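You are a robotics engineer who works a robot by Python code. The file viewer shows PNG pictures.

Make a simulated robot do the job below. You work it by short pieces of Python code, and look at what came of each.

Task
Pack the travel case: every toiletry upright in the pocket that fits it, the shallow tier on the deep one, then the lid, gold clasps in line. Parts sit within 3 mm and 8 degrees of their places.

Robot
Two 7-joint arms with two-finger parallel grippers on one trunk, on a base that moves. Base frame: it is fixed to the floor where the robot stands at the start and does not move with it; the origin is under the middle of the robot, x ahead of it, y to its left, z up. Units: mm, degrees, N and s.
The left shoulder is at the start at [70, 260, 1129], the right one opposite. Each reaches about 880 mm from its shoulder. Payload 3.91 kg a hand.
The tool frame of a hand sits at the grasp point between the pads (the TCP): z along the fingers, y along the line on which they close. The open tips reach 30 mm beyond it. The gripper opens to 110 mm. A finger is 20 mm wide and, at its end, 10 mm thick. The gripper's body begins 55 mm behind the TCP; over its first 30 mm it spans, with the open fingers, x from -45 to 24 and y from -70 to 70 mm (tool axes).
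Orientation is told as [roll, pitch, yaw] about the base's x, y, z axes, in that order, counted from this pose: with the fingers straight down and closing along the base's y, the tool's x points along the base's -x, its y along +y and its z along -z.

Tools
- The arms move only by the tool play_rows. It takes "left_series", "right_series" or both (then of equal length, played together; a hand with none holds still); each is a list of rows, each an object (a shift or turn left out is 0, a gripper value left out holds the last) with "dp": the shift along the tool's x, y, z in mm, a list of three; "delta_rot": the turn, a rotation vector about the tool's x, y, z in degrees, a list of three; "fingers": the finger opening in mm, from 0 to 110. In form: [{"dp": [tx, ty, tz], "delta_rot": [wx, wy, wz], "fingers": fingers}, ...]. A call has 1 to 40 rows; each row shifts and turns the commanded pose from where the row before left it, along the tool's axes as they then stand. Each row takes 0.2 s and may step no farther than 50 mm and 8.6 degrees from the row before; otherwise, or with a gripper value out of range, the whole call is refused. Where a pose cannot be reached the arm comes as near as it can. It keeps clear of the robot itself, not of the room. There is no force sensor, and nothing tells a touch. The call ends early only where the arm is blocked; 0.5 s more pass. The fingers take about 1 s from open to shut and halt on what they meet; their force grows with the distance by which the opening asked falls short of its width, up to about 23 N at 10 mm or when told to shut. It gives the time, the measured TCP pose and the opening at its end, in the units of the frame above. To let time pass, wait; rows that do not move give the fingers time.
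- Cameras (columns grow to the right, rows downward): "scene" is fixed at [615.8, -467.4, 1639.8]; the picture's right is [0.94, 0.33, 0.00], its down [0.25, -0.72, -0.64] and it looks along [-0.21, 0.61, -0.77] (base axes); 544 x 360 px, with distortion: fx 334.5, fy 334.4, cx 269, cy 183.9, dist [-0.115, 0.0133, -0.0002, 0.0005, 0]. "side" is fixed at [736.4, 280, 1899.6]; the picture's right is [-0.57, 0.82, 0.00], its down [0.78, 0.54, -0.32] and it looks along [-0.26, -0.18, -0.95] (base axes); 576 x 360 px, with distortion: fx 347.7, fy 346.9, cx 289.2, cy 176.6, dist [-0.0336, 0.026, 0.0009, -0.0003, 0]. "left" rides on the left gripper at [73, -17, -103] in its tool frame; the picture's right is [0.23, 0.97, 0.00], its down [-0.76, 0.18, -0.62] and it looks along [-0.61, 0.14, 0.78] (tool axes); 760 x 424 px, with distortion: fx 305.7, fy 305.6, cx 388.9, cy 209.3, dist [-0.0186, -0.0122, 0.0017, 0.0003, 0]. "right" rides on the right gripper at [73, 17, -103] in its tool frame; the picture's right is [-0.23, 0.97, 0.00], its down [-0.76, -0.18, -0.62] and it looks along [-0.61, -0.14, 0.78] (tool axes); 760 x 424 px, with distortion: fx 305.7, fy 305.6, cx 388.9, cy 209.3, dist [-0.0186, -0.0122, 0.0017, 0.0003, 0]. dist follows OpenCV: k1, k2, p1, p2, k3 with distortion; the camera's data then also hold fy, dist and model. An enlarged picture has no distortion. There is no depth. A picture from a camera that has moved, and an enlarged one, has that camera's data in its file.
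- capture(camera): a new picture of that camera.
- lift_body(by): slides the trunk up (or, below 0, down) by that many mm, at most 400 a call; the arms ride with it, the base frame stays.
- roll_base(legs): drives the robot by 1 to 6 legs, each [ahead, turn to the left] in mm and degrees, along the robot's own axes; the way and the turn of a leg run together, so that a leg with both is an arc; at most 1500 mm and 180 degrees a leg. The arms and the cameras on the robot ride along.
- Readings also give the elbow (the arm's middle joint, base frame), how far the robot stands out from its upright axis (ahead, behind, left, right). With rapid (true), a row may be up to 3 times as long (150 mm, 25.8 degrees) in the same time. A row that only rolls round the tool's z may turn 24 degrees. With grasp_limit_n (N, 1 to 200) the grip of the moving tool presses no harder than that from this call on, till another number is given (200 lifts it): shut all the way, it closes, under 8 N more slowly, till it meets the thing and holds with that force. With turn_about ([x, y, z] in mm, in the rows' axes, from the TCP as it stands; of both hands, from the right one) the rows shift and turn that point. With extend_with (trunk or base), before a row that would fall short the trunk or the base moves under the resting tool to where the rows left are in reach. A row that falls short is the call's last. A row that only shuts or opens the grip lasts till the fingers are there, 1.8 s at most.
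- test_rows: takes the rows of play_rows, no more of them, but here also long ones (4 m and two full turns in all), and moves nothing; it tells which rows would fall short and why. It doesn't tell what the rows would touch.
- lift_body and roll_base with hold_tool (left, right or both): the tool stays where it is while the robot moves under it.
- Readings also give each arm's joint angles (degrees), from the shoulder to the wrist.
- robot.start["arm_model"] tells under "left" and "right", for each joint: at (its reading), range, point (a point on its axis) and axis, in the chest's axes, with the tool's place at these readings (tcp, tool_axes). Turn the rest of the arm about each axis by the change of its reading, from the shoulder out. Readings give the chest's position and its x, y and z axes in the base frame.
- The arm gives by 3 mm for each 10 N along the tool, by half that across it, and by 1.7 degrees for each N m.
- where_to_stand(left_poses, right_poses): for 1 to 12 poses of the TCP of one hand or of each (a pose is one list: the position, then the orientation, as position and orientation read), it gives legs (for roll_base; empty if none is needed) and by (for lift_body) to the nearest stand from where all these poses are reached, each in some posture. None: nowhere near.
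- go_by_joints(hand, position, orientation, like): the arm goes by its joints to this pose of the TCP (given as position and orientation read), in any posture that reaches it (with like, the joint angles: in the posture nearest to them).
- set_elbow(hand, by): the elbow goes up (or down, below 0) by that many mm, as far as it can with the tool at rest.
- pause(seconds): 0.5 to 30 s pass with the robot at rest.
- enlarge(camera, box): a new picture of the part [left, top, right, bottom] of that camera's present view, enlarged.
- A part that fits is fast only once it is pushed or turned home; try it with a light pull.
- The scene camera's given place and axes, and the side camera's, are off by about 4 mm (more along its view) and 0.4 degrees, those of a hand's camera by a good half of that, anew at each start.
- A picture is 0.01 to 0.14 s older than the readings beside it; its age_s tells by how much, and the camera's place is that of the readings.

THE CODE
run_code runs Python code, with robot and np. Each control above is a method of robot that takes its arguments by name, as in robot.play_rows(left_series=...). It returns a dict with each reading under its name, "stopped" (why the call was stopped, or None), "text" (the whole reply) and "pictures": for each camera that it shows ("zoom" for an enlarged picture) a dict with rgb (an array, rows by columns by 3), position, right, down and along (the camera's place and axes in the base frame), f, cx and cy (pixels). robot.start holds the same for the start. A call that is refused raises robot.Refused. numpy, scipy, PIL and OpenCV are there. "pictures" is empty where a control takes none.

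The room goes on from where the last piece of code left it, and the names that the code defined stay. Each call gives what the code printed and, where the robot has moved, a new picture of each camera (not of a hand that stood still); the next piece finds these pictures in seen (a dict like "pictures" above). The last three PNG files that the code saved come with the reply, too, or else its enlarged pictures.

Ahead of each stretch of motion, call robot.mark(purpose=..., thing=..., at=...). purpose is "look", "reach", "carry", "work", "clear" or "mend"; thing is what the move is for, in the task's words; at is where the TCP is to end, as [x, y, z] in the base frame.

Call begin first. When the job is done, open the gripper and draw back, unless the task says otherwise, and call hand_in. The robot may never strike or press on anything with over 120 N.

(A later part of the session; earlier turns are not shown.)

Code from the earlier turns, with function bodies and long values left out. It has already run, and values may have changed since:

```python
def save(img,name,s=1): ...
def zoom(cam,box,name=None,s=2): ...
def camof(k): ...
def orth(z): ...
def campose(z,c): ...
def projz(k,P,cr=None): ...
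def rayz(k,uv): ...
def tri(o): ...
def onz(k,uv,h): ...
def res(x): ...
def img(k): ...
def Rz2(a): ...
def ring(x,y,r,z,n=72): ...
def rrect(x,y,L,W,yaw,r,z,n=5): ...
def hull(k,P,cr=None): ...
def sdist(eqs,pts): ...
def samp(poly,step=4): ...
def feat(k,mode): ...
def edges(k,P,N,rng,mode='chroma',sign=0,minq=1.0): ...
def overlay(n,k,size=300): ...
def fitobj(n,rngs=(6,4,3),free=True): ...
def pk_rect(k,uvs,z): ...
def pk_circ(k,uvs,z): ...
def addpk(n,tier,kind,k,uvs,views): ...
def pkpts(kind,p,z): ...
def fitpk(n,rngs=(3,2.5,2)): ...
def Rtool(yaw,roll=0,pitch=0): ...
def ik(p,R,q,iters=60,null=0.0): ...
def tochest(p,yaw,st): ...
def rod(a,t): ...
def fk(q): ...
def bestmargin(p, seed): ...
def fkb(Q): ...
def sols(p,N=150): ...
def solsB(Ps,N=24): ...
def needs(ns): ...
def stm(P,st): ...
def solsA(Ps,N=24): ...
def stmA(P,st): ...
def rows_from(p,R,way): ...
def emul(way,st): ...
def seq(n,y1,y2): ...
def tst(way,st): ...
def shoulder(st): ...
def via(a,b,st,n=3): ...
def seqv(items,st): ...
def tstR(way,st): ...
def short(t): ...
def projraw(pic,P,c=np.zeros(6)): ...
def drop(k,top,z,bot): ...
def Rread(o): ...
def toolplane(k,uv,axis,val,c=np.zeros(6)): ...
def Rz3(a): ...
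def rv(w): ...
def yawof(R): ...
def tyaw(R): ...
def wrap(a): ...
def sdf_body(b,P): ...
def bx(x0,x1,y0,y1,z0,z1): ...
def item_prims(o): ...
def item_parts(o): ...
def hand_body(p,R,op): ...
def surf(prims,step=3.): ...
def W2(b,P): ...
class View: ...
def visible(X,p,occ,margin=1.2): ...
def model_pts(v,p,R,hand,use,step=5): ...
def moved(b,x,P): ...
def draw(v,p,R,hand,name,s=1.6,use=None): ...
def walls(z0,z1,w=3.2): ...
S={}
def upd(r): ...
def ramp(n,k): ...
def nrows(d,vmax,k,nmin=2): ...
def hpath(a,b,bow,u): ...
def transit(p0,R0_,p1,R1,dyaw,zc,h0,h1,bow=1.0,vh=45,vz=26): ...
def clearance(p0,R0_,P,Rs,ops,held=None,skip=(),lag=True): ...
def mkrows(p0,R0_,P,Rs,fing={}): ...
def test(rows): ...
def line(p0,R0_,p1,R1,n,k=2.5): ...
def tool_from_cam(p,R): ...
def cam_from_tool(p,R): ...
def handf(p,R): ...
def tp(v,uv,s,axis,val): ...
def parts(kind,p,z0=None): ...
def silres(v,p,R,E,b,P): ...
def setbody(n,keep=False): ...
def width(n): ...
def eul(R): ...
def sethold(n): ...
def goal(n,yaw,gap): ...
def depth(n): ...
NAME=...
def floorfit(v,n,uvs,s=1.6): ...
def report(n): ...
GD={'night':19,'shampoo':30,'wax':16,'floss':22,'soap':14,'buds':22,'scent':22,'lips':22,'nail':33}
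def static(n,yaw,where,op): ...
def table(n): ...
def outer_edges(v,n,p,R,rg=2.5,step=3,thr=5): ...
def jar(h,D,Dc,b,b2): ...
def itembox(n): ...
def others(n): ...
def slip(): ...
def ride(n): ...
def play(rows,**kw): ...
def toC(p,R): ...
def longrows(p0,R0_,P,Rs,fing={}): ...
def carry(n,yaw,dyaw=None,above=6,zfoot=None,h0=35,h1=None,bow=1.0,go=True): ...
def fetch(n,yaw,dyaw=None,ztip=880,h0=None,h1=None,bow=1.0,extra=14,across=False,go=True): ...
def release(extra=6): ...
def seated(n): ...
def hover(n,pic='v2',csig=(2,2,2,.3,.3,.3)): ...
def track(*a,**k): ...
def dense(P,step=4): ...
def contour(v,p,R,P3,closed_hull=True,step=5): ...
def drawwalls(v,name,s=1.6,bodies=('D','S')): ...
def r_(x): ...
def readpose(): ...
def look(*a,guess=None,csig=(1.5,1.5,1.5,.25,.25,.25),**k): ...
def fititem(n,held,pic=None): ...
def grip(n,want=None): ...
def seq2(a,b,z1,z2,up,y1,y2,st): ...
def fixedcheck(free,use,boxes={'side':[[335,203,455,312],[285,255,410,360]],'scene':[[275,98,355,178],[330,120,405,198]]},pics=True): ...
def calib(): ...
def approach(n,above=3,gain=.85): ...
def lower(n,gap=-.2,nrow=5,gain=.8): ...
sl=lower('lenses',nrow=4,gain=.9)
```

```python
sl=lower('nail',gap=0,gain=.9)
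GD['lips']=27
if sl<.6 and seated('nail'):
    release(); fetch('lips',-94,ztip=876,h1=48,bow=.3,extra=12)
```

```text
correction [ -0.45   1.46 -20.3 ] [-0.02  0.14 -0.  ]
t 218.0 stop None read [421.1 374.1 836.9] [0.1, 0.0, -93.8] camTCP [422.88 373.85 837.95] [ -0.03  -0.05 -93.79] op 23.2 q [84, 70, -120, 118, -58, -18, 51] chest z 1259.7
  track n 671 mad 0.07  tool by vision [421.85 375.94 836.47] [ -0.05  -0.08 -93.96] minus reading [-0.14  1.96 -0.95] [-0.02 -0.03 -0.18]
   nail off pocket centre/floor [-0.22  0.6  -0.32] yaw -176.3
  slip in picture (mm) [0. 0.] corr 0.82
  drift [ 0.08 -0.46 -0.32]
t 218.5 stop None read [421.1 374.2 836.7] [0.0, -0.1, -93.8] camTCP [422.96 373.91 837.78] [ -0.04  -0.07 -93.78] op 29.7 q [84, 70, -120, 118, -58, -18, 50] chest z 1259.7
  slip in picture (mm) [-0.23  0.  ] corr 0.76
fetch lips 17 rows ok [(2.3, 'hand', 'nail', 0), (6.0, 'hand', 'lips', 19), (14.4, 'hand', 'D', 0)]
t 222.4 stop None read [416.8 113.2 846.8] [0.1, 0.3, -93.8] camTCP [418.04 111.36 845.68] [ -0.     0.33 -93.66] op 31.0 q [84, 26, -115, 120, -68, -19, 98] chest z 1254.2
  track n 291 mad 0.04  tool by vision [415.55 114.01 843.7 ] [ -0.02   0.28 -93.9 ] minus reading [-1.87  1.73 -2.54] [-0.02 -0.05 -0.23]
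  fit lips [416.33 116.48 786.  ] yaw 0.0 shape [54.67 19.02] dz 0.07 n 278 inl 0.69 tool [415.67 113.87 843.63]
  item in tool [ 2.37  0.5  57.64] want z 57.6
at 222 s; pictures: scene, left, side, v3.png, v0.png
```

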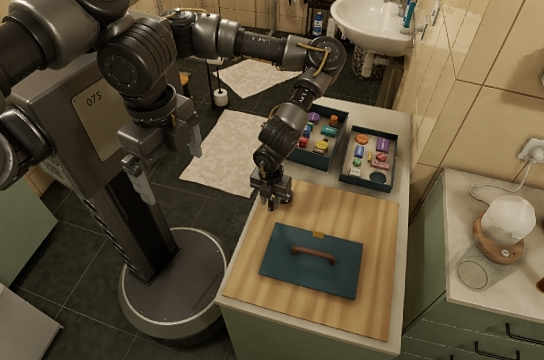

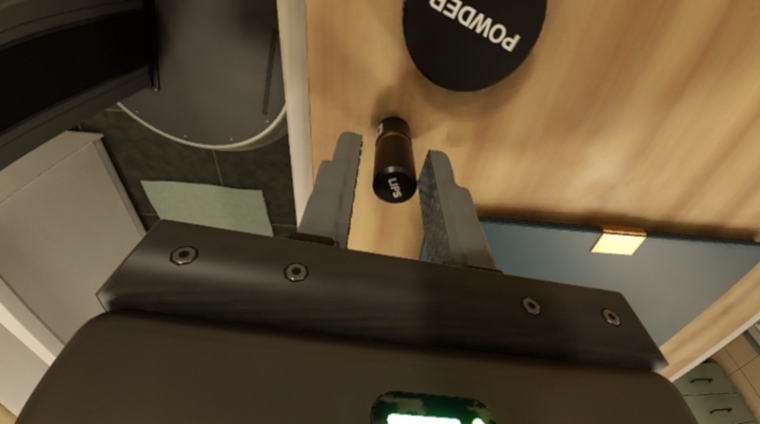

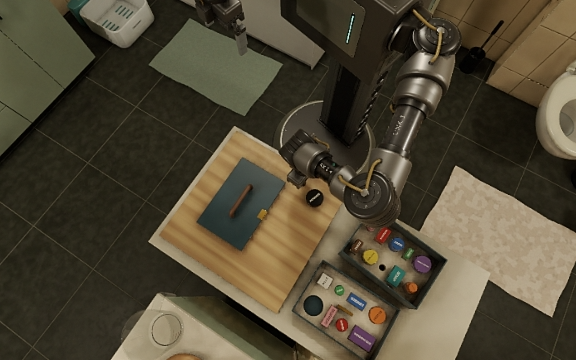

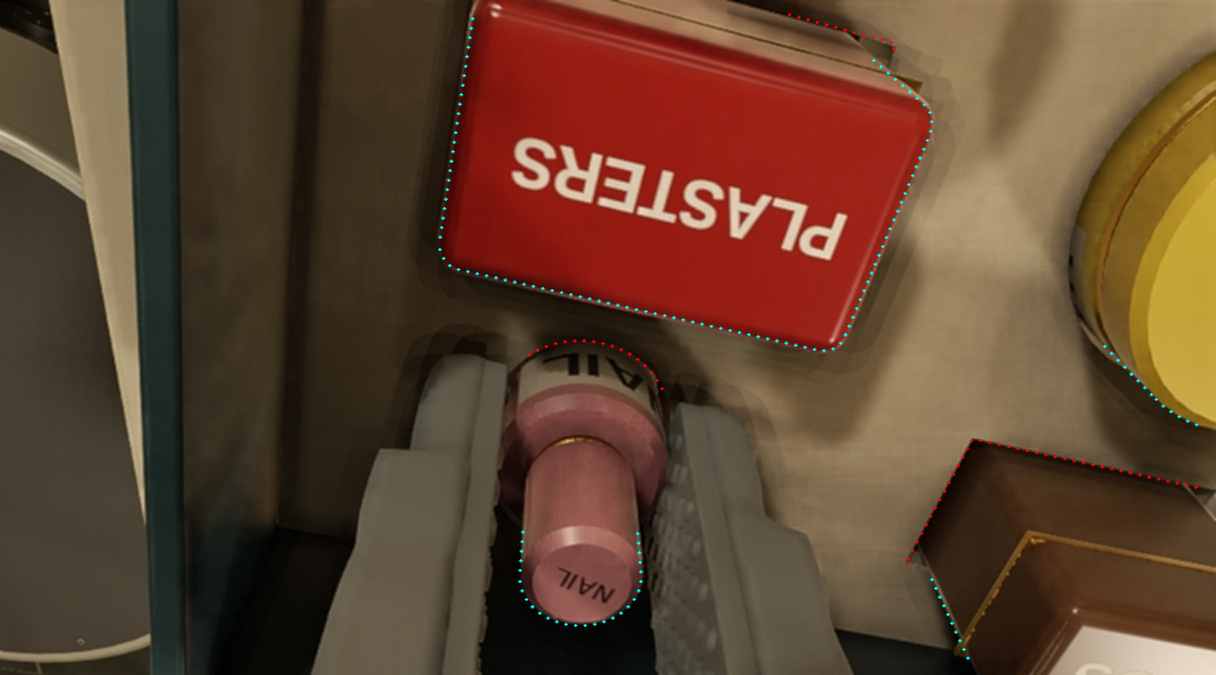

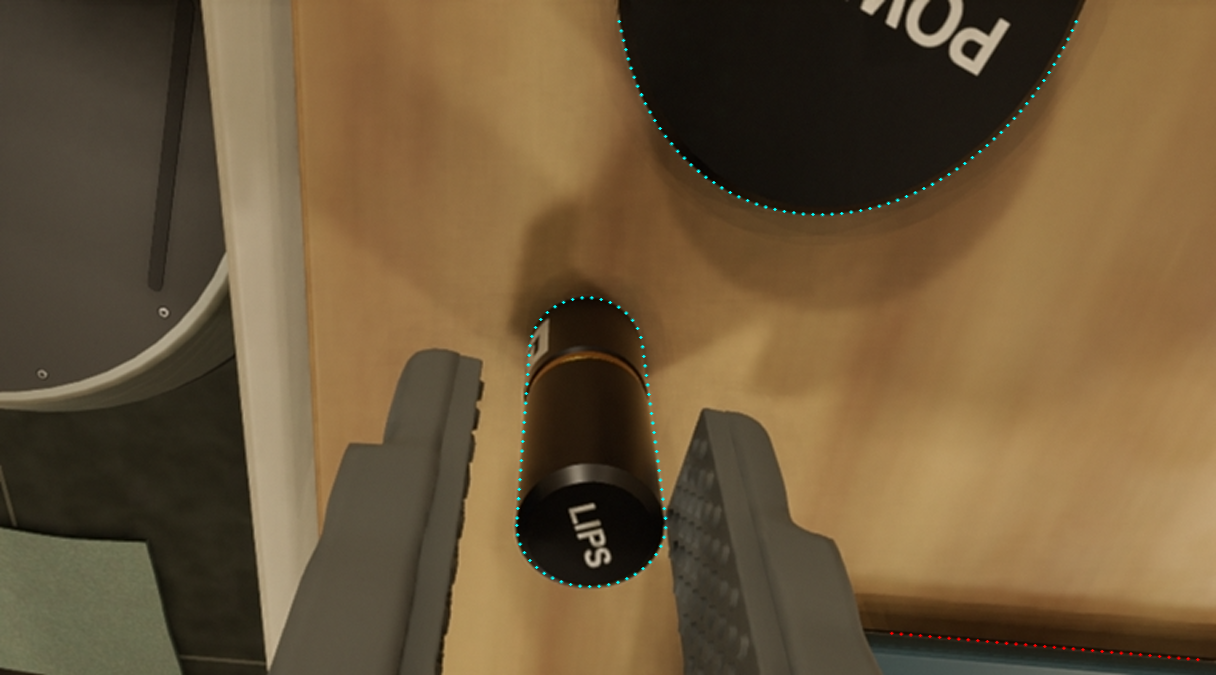

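```python
grip('lips')
if abs(S['op']-18)<2.5 and carry('lips',-94,above=6.5,zfoot=870,h0=35,bow=0.3): hover('lips')
```

```text
t 223.0 stop None read [417.2 113.2 846.5] [0.1, 0.2, -93.8] camTCP [418.45 111.44 845.39] [ -0.01   0.32 -93.64] op 18.2 q [84, 26, -115, 120, -68, -19, 98] chest z 1254.2
  track n 298 mad 0.04  tool by vision [416.07 114.12 843.32] [ -0.01   0.25 -93.87] minus reading [-1.75  1.8  -2.63] [-0.   -0.07 -0.23]
  fit lips [416.   116.72 786.  ] yaw 0.0 shape [54.7  19.07] dz 0.37 n 129 inl 0.61 tool [416.07 114.12 842.95]
  in hand [ 2.34 -0.24 56.96] yaw 93.88 tilt [-0.25  0.  ]
carry lips 19 rows ok [(16.9, 'held', 'soap', 18), (16.9, 'held', 'wax', 18), (17.4, 'held', 'D', 10)]
t 227.3 stop None read [509.2 465.5 865.3] [0.1, 0.2, -93.8] camTCP [508.55 465.81 865.03] [ -0.17   0.26 -93.8 ] op 18.2 q [91, 71, -120, 95, -61, -2, 30] chest z 1261.8
  track n 769 mad 0.11  tool by vision [509.15 467.16 863.94] [ -0.15   0.21 -93.85] minus reading [ 0.28  1.51 -1.23] [ 0.02 -0.04 -0.05]
   lips off pocket centre/floor [-1.27  0.64 19.59] yaw -176.2
  slip in picture (mm) [0. 0.] corr 0.97
at 227 s; pictures: scene, left, side, v1.png, v2.png
```

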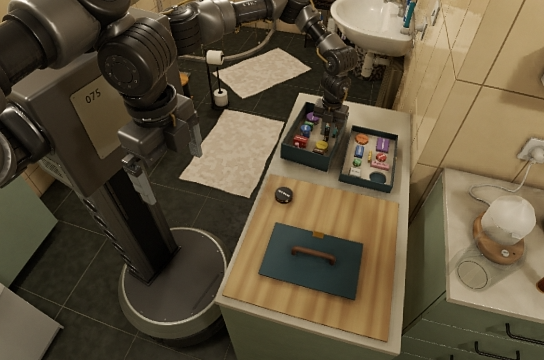

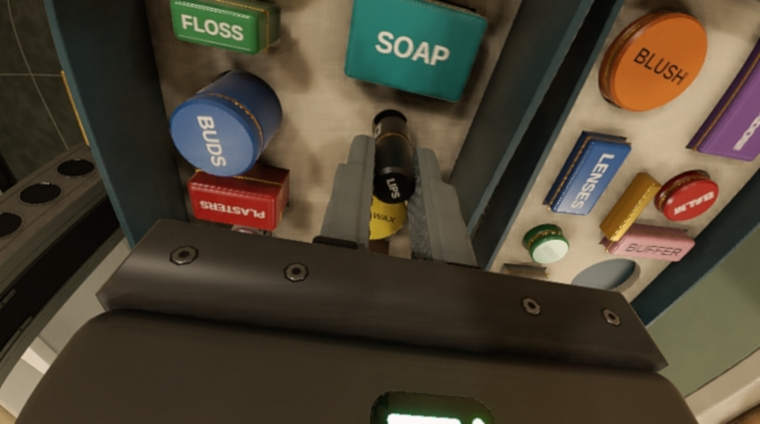

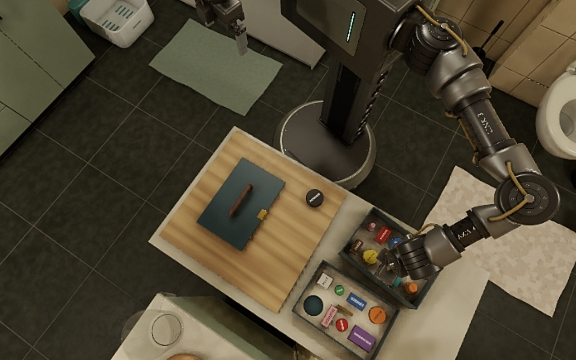

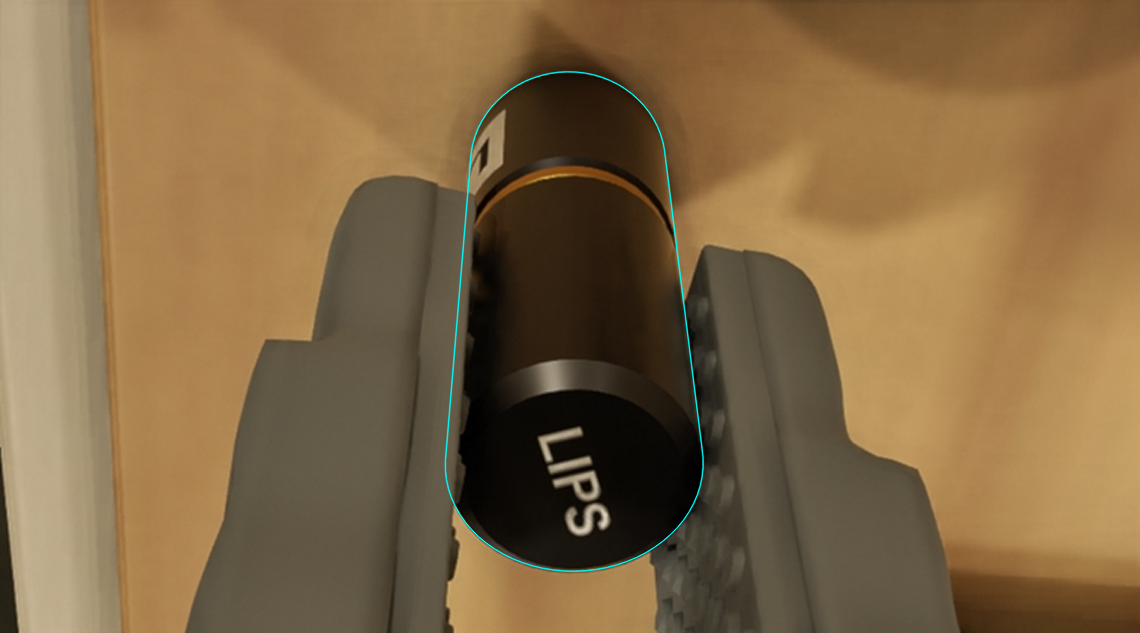

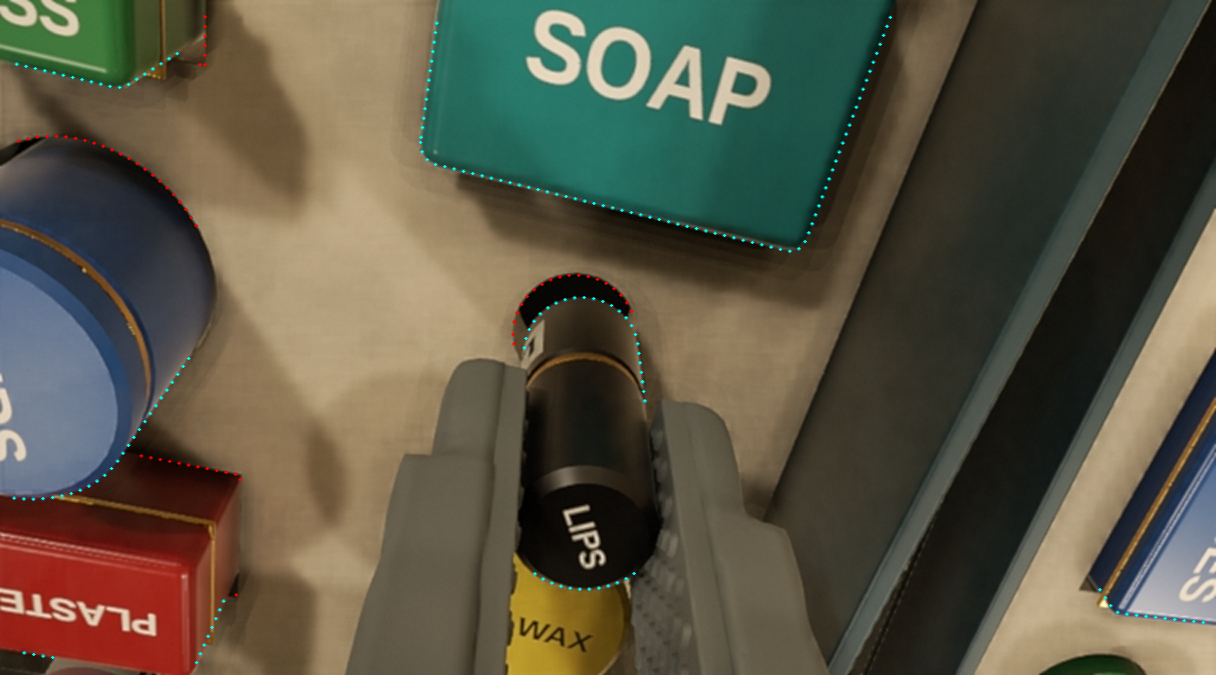

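```python
sl=lower('lips',gap=.2,gain=.9)
if sl<.6 and seated('lips'):
    release(); fetch('powder',-160,ztip=876,bow=.3)
```

```text
correction [ -1.22   0.73 -19.39] [ 0.03 -0.14 -0.  ]
t 228.7 stop None read [506.5 467.1 847.1] [0.2, 0.3, -93.8] camTCP [506.64 466.02 847.42] [  0.13   0.33 -93.77] op 18.2 q [88, 70, -121, 94, -58, -3, 30] chest z 1261.8
  track n 673 mad 0.10  tool by vision [506.72 468.33 846.98] [  0.03   0.25 -93.83] minus reading [ 0.15  1.77 -0.28] [-0.11 -0.08 -0.06]
   lips off pocket centre/floor [ 1.07 -0.4   2.63] yaw -176.1
  slip in picture (mm) [0. 0.] corr 0.97
  drift [-1.34  0.51  2.43]
at 229 s; pictures: scene, left, side, v3.png
```

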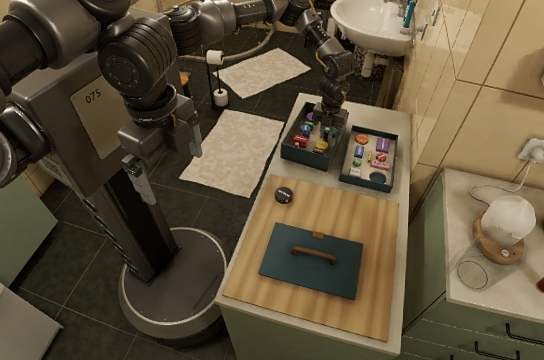

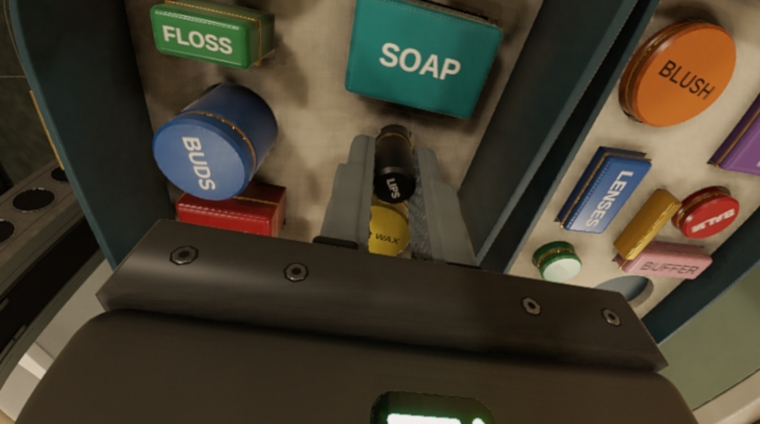

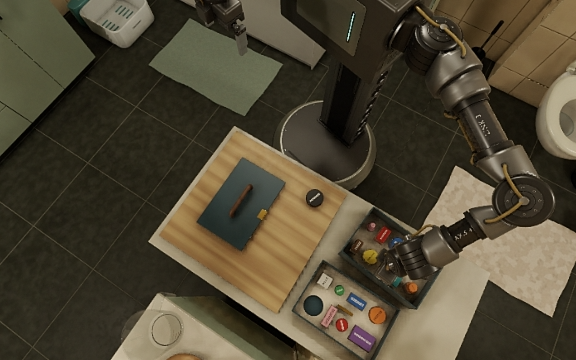

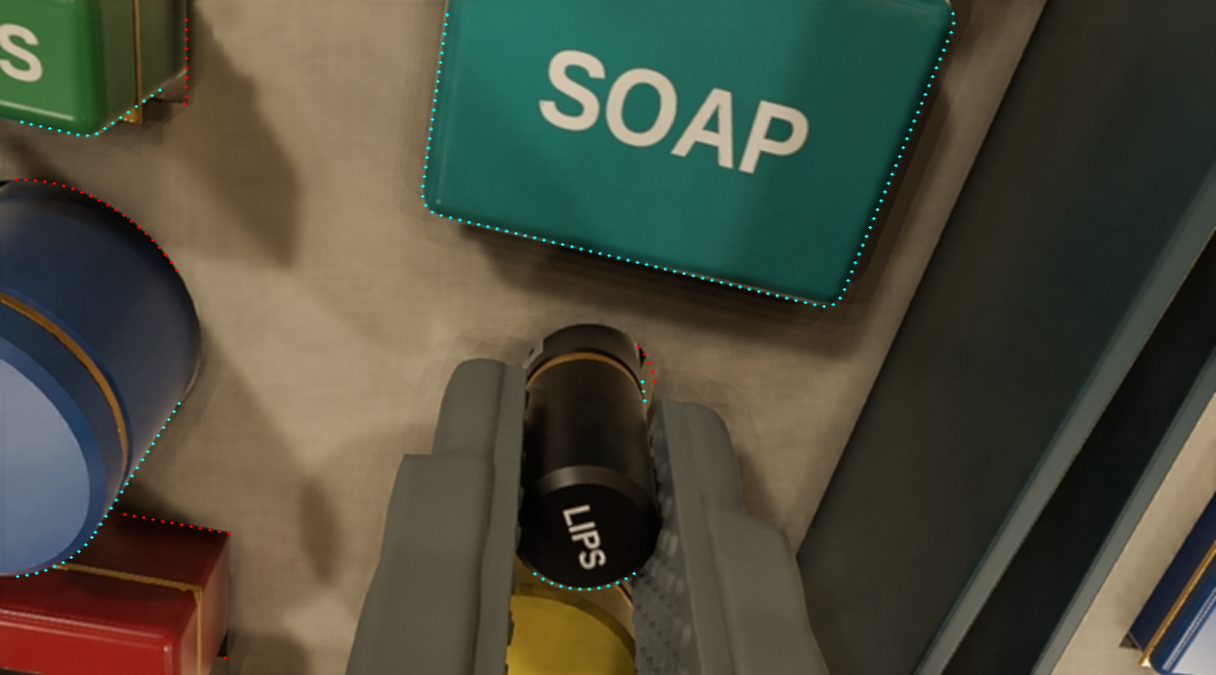

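```python
import inspect
p=S['pt']+[.7,-.3,-2.3]
robot.mark(purpose='carry',thing=NAME['lips'],at=p.round().tolist())
play(mkrows(S['pt'],S['Rt'],[p],[S['Rt']])); S['goal']=(p,S['Rt'].copy())
sl=hover('lips','v3',(1,1,1,.2,.2,.2)); print(seated('lips'),sl)
```

```text
t 229.2 stop None read [506.3 467.3 845. ] [0.1, 0.2, -93.8] camTCP [508.71 466.85 845.4 ] [ -0.04   0.23 -93.78] op 18.2 q [88, 70, -121, 93, -57, -3, 30] chest z 1261.8
  track n 699 mad 0.09  tool by vision [506.71 468.08 844.4 ] [ -0.08   0.15 -93.88] minus reading [-0.8   1.01 -0.8 ] [-0.05 -0.07 -0.1 ]
   lips off pocket centre/floor [ 1.17 -0.05  0.05] yaw -176.2
  slip in picture (mm) [0. 0.] corr 0.97
True 0.0
at 229 s; pictures: scene, side, v3.png
```

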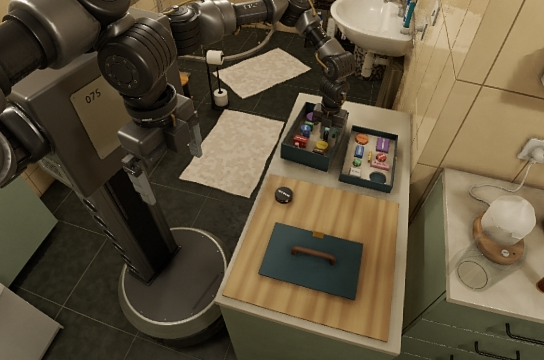

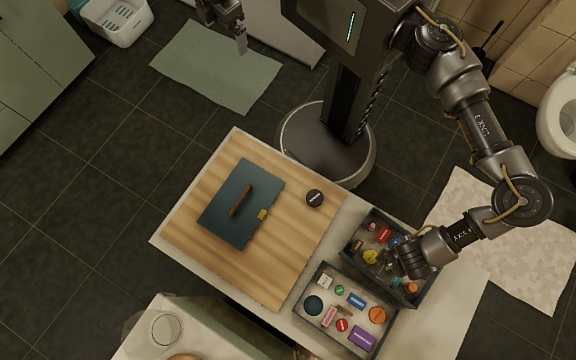

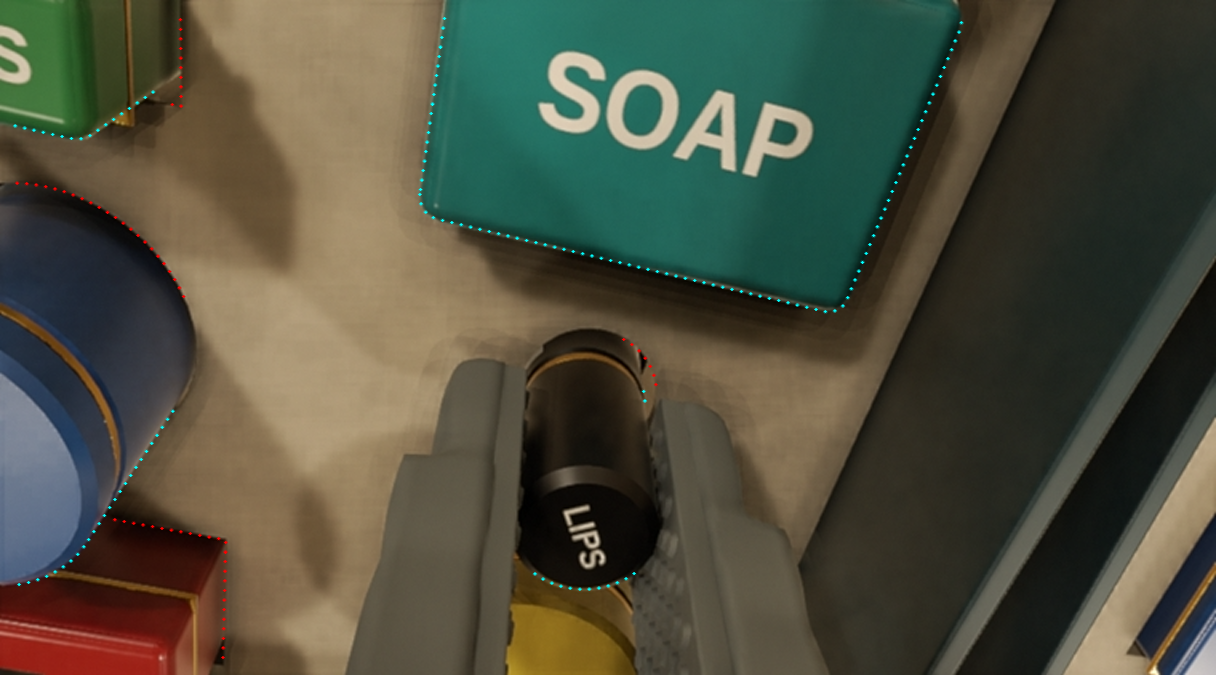

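```python
release()
ok=fetch('powder',-160,ztip=876,bow=.3); print(ok)
```

```text
t 230.0 stop None read [506.2 467.5 844.6] [0.1, 0.2, -93.8] camTCP [508.68 467.14 845.  ] [ -0.06   0.22 -93.77] op 24.0 q [88, 70, -121, 93, -57, -3, 30] chest z 1261.8
  slip in picture (mm) [0.   0.44] corr 0.96
fetch powder 18 rows ok [(2.4, 'hand', 'lips', 0), (7.0, 'hand', 'powder', 20), (15.6, 'hand', 'wax', 1), (17.9, 'hand', 'D', 0)]
t 234.0 stop None read [440.9 174.2 826.2] [0.2, -0.1, -159.9] camTCP [441.84 173.44 825.93] [   0.15    0.17 -159.93] op 72.5 q [83, 36, -120, 117, -62, -20, 18] chest z 1257.1
  track n 145 mad 0.06  tool by vision [440.71 174.94 825.75] [   0.25   -0.07 -160.1 ] minus reading [-0.67  1.12 -0.32] [ 0.1  -0.24 -0.17]
  fit powder [438.95 177.39 786.  ] yaw -0.0 shape [17.78 58.1 ] dz 0.81 n 372 inl 0.87 tool [439.68 176.06 824.93]
  item in tool [-0.19 -1.67 38.93] want z 39.6
True
at 234 s; pictures: scene, left, side, v0.png
```

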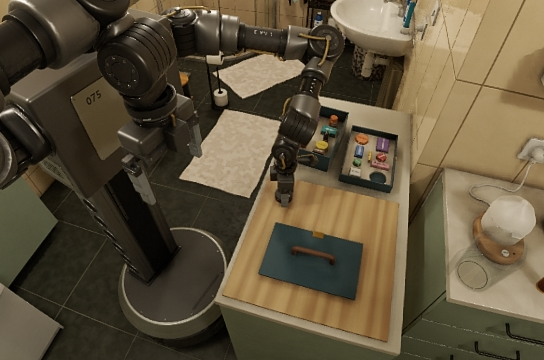

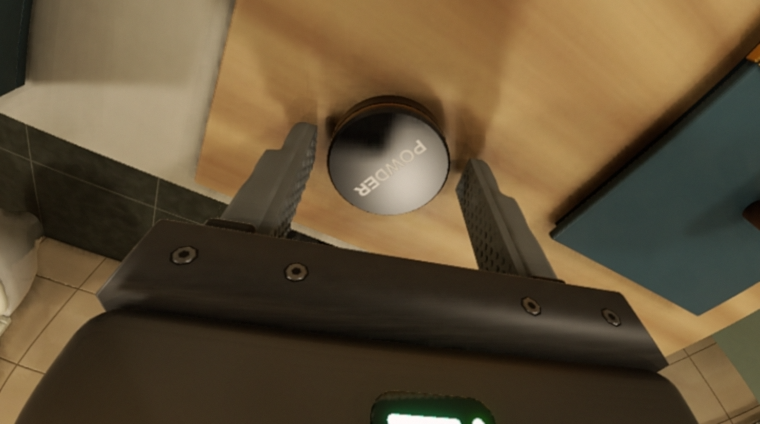

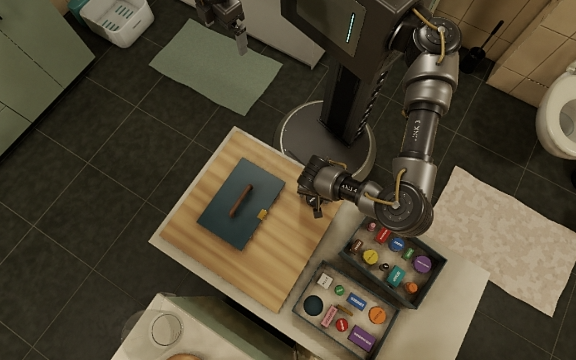

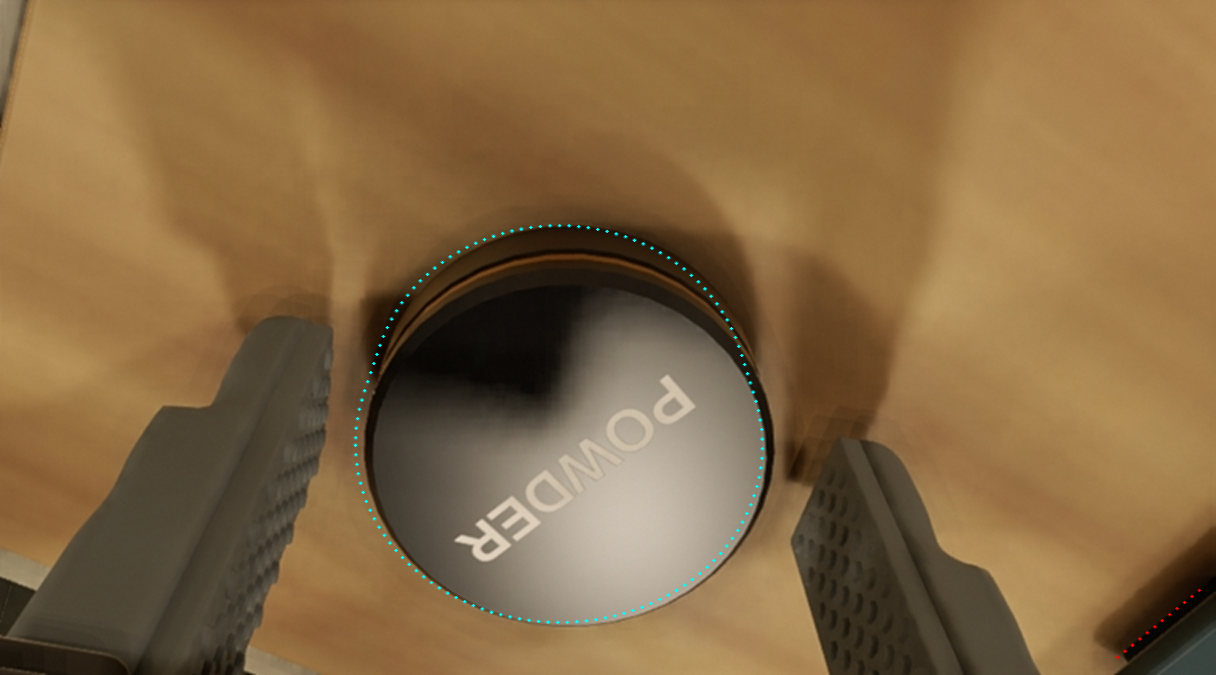

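```python
grip('powder')
carry('powder',-224,above=6,zfoot=862,go=False)
```

```text
t 235.3 stop None read [441.7 175.1 827.7] [0.2, -0.1, -159.9] camTCP [441.59 173.71 826.69] [   0.2     0.13 -159.83] op 56.3 q [83, 36, -119, 117, -62, -20, 18] chest z 1257.1
  track n 165 mad 0.13  tool by vision [439.93 175.39 824.92] [   0.35    0.02 -160.2 ] minus reading [-1.72  0.98 -2.27] [ 0.15 -0.11 -0.38]
  fit powder [439.86 175.4  786.  ] yaw -0.0 shape [17.61 58.05] dz -0.11 n 283 inl 0.96 tool [439.93 175.39 825.03]
  in hand [-0.07 -0.28 39.03] yaw 160.2 tilt [0.32 0.14]
carry powder 17 rows ok [(9.0, 'hand', 'S', 16), (9.5, 'hand', 'buffer', 19), (14.4, 'held', 'S', 15), (14.6, 'held', 'buffer', 19)]
NOT RUN
at 235 s; pictures: scene, left, side, v1.png
```

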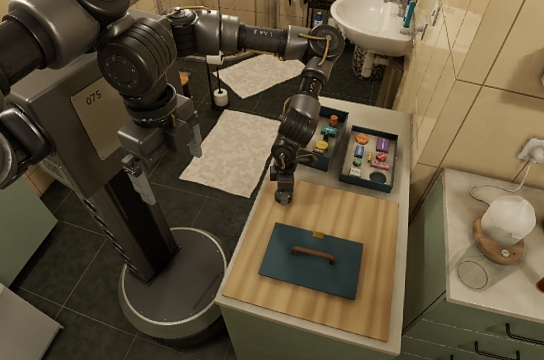

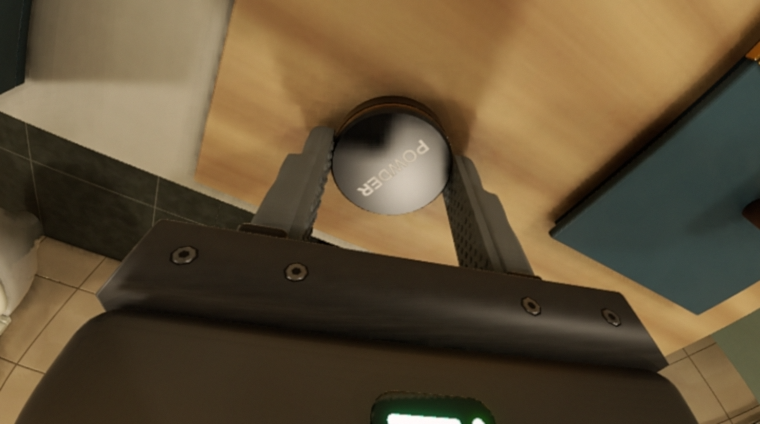

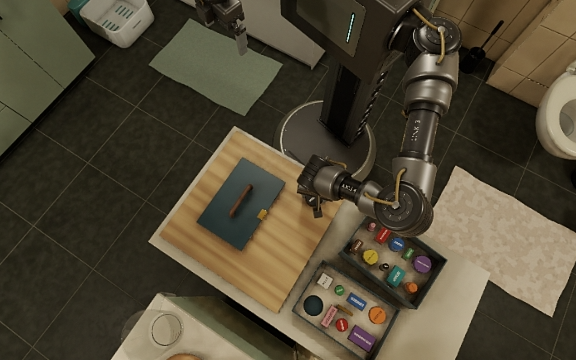

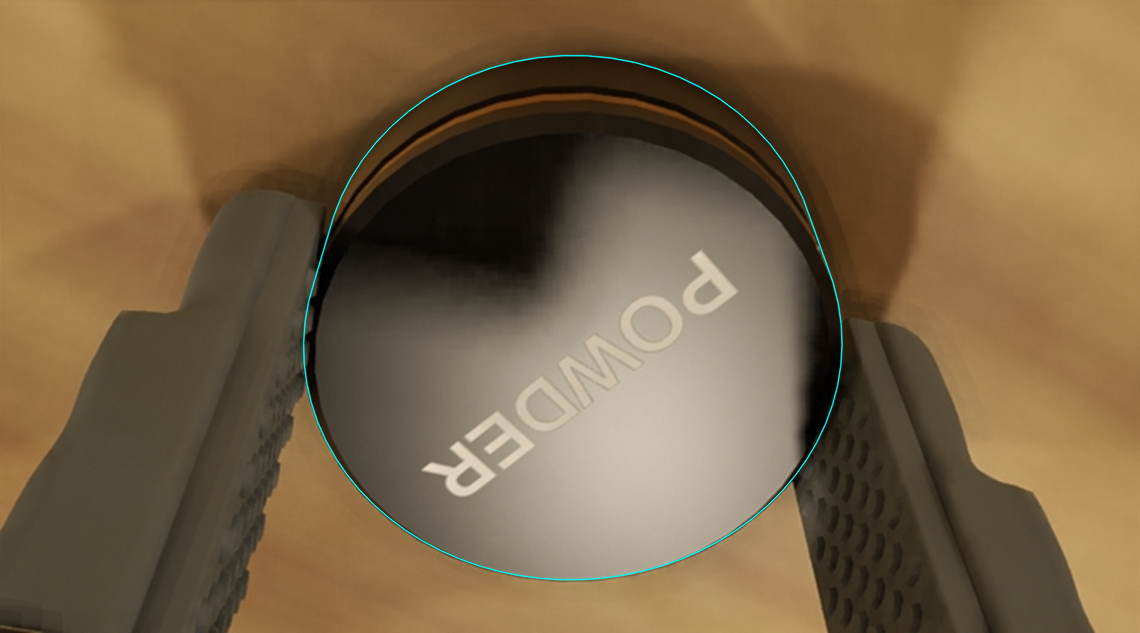

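```python
if carry('powder',-224,above=6,zfoot=862): hover('powder')
```

```text
carry powder 17 rows ok [(9.0, 'hand', 'S', 16), (9.5, 'hand', 'buffer', 19), (14.4, 'held', 'S', 15), (14.6, 'held', 'buffer', 19)]
t 239.0 stop None read [722.5 355.5 842.6] [0.6, 0.1, 136.1] camTCP [722.46 355.51 841.87] [  0.54   0.15 136.08] op 56.3 q [81, 24, -137, 26, -54, 39, -105] chest z 1257.0
  track n 312 mad 0.13  tool by vision [721.85 357.19 841.91] [  0.7    0.08 135.87] minus reading [-0.63  1.69 -0.32] [ 0.17 -0.08 -0.21]
   powder off pocket centre/floor [ 1.71 -0.33 14.22] yaw -65.2
  slip in picture (mm) [0. 0.] corr 0.61
at 239 s; pictures: scene, left, side, v2.png
```

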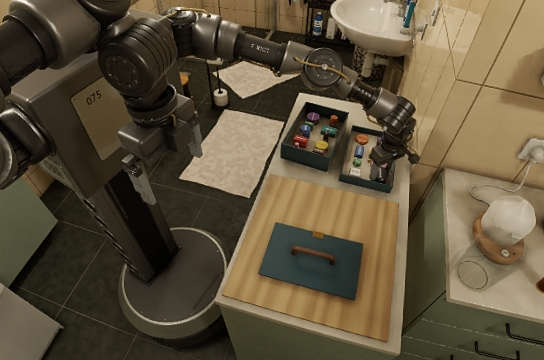

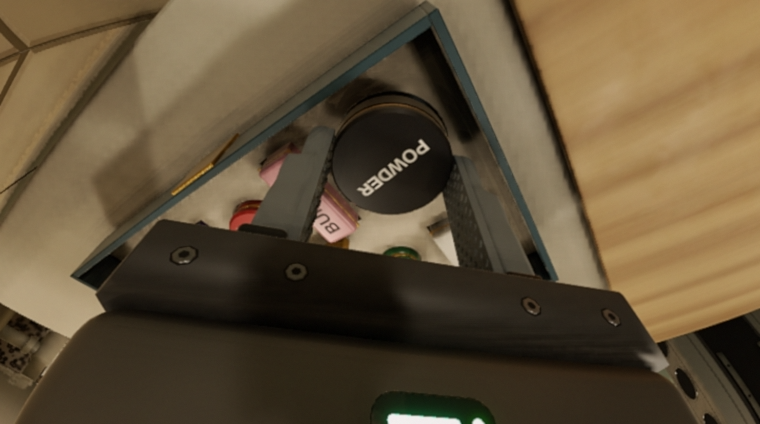

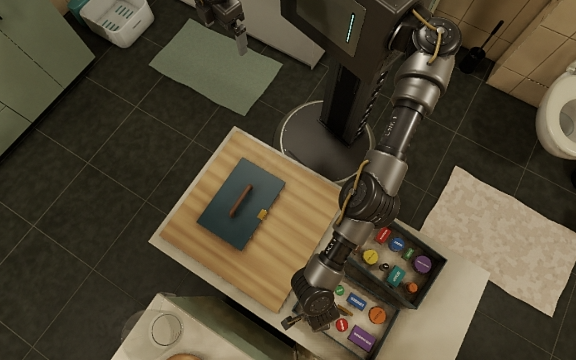

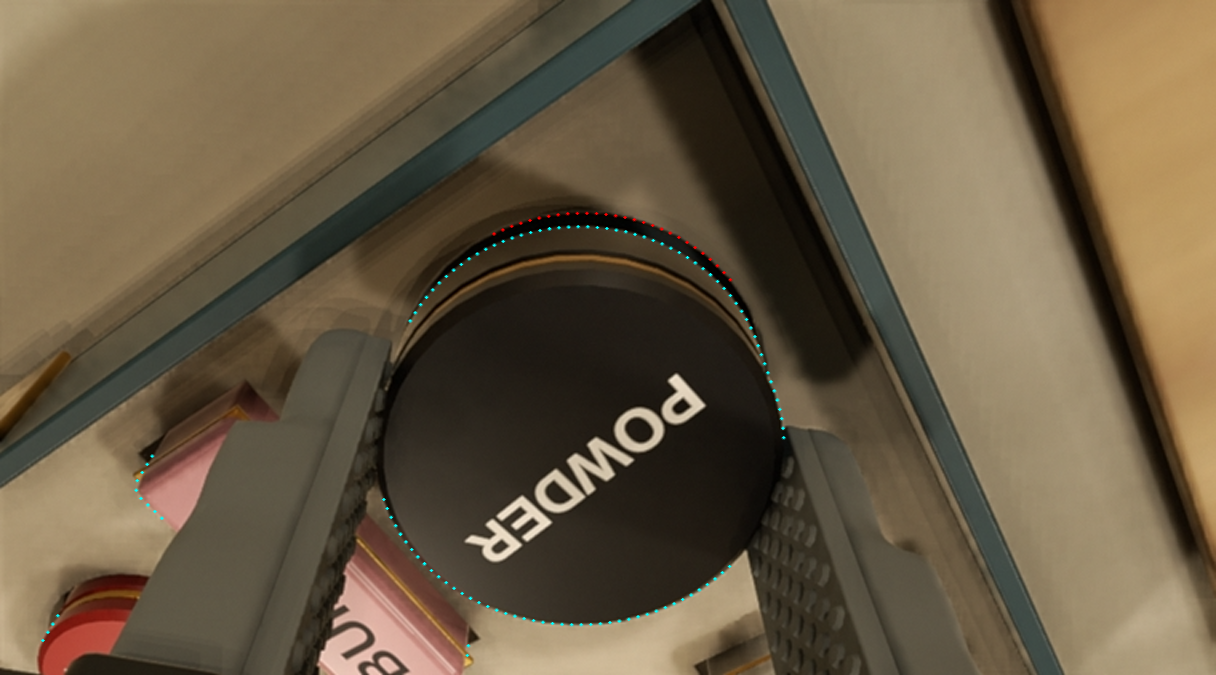

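```python
sl=lower('powder',nrow=4,gain=.9); print(seated('powder'),sl)
```

```text
correction [ -1.71   0.29 -14.42] [ 0.29 -0.2   0.  ]
t 240.4 stop None read [719.3 355.6 829.8] [0.4, 0.1, 136.2] camTCP [721.28 355.09 828.3 ] [  0.28   0.22 136.22] op 56.3 q [79, 23, -137, 24, -52, 40, -104] chest z 1258.3
  track n 211 mad 0.11  tool by vision [719.   357.02 827.98] [  0.49   0.11 136.01] minus reading [-1.29  1.67 -1.07] [ 0.21 -0.11 -0.21]
   powder off pocket centre/floor [-1.03 -0.36  0.29] yaw -65.0
  slip in picture (mm) [0. 0.] corr 0.60
  drift [-1.31 -0.44  0.49]
True 0.0
at 240 s; pictures: scene, left, side, v3.png
```

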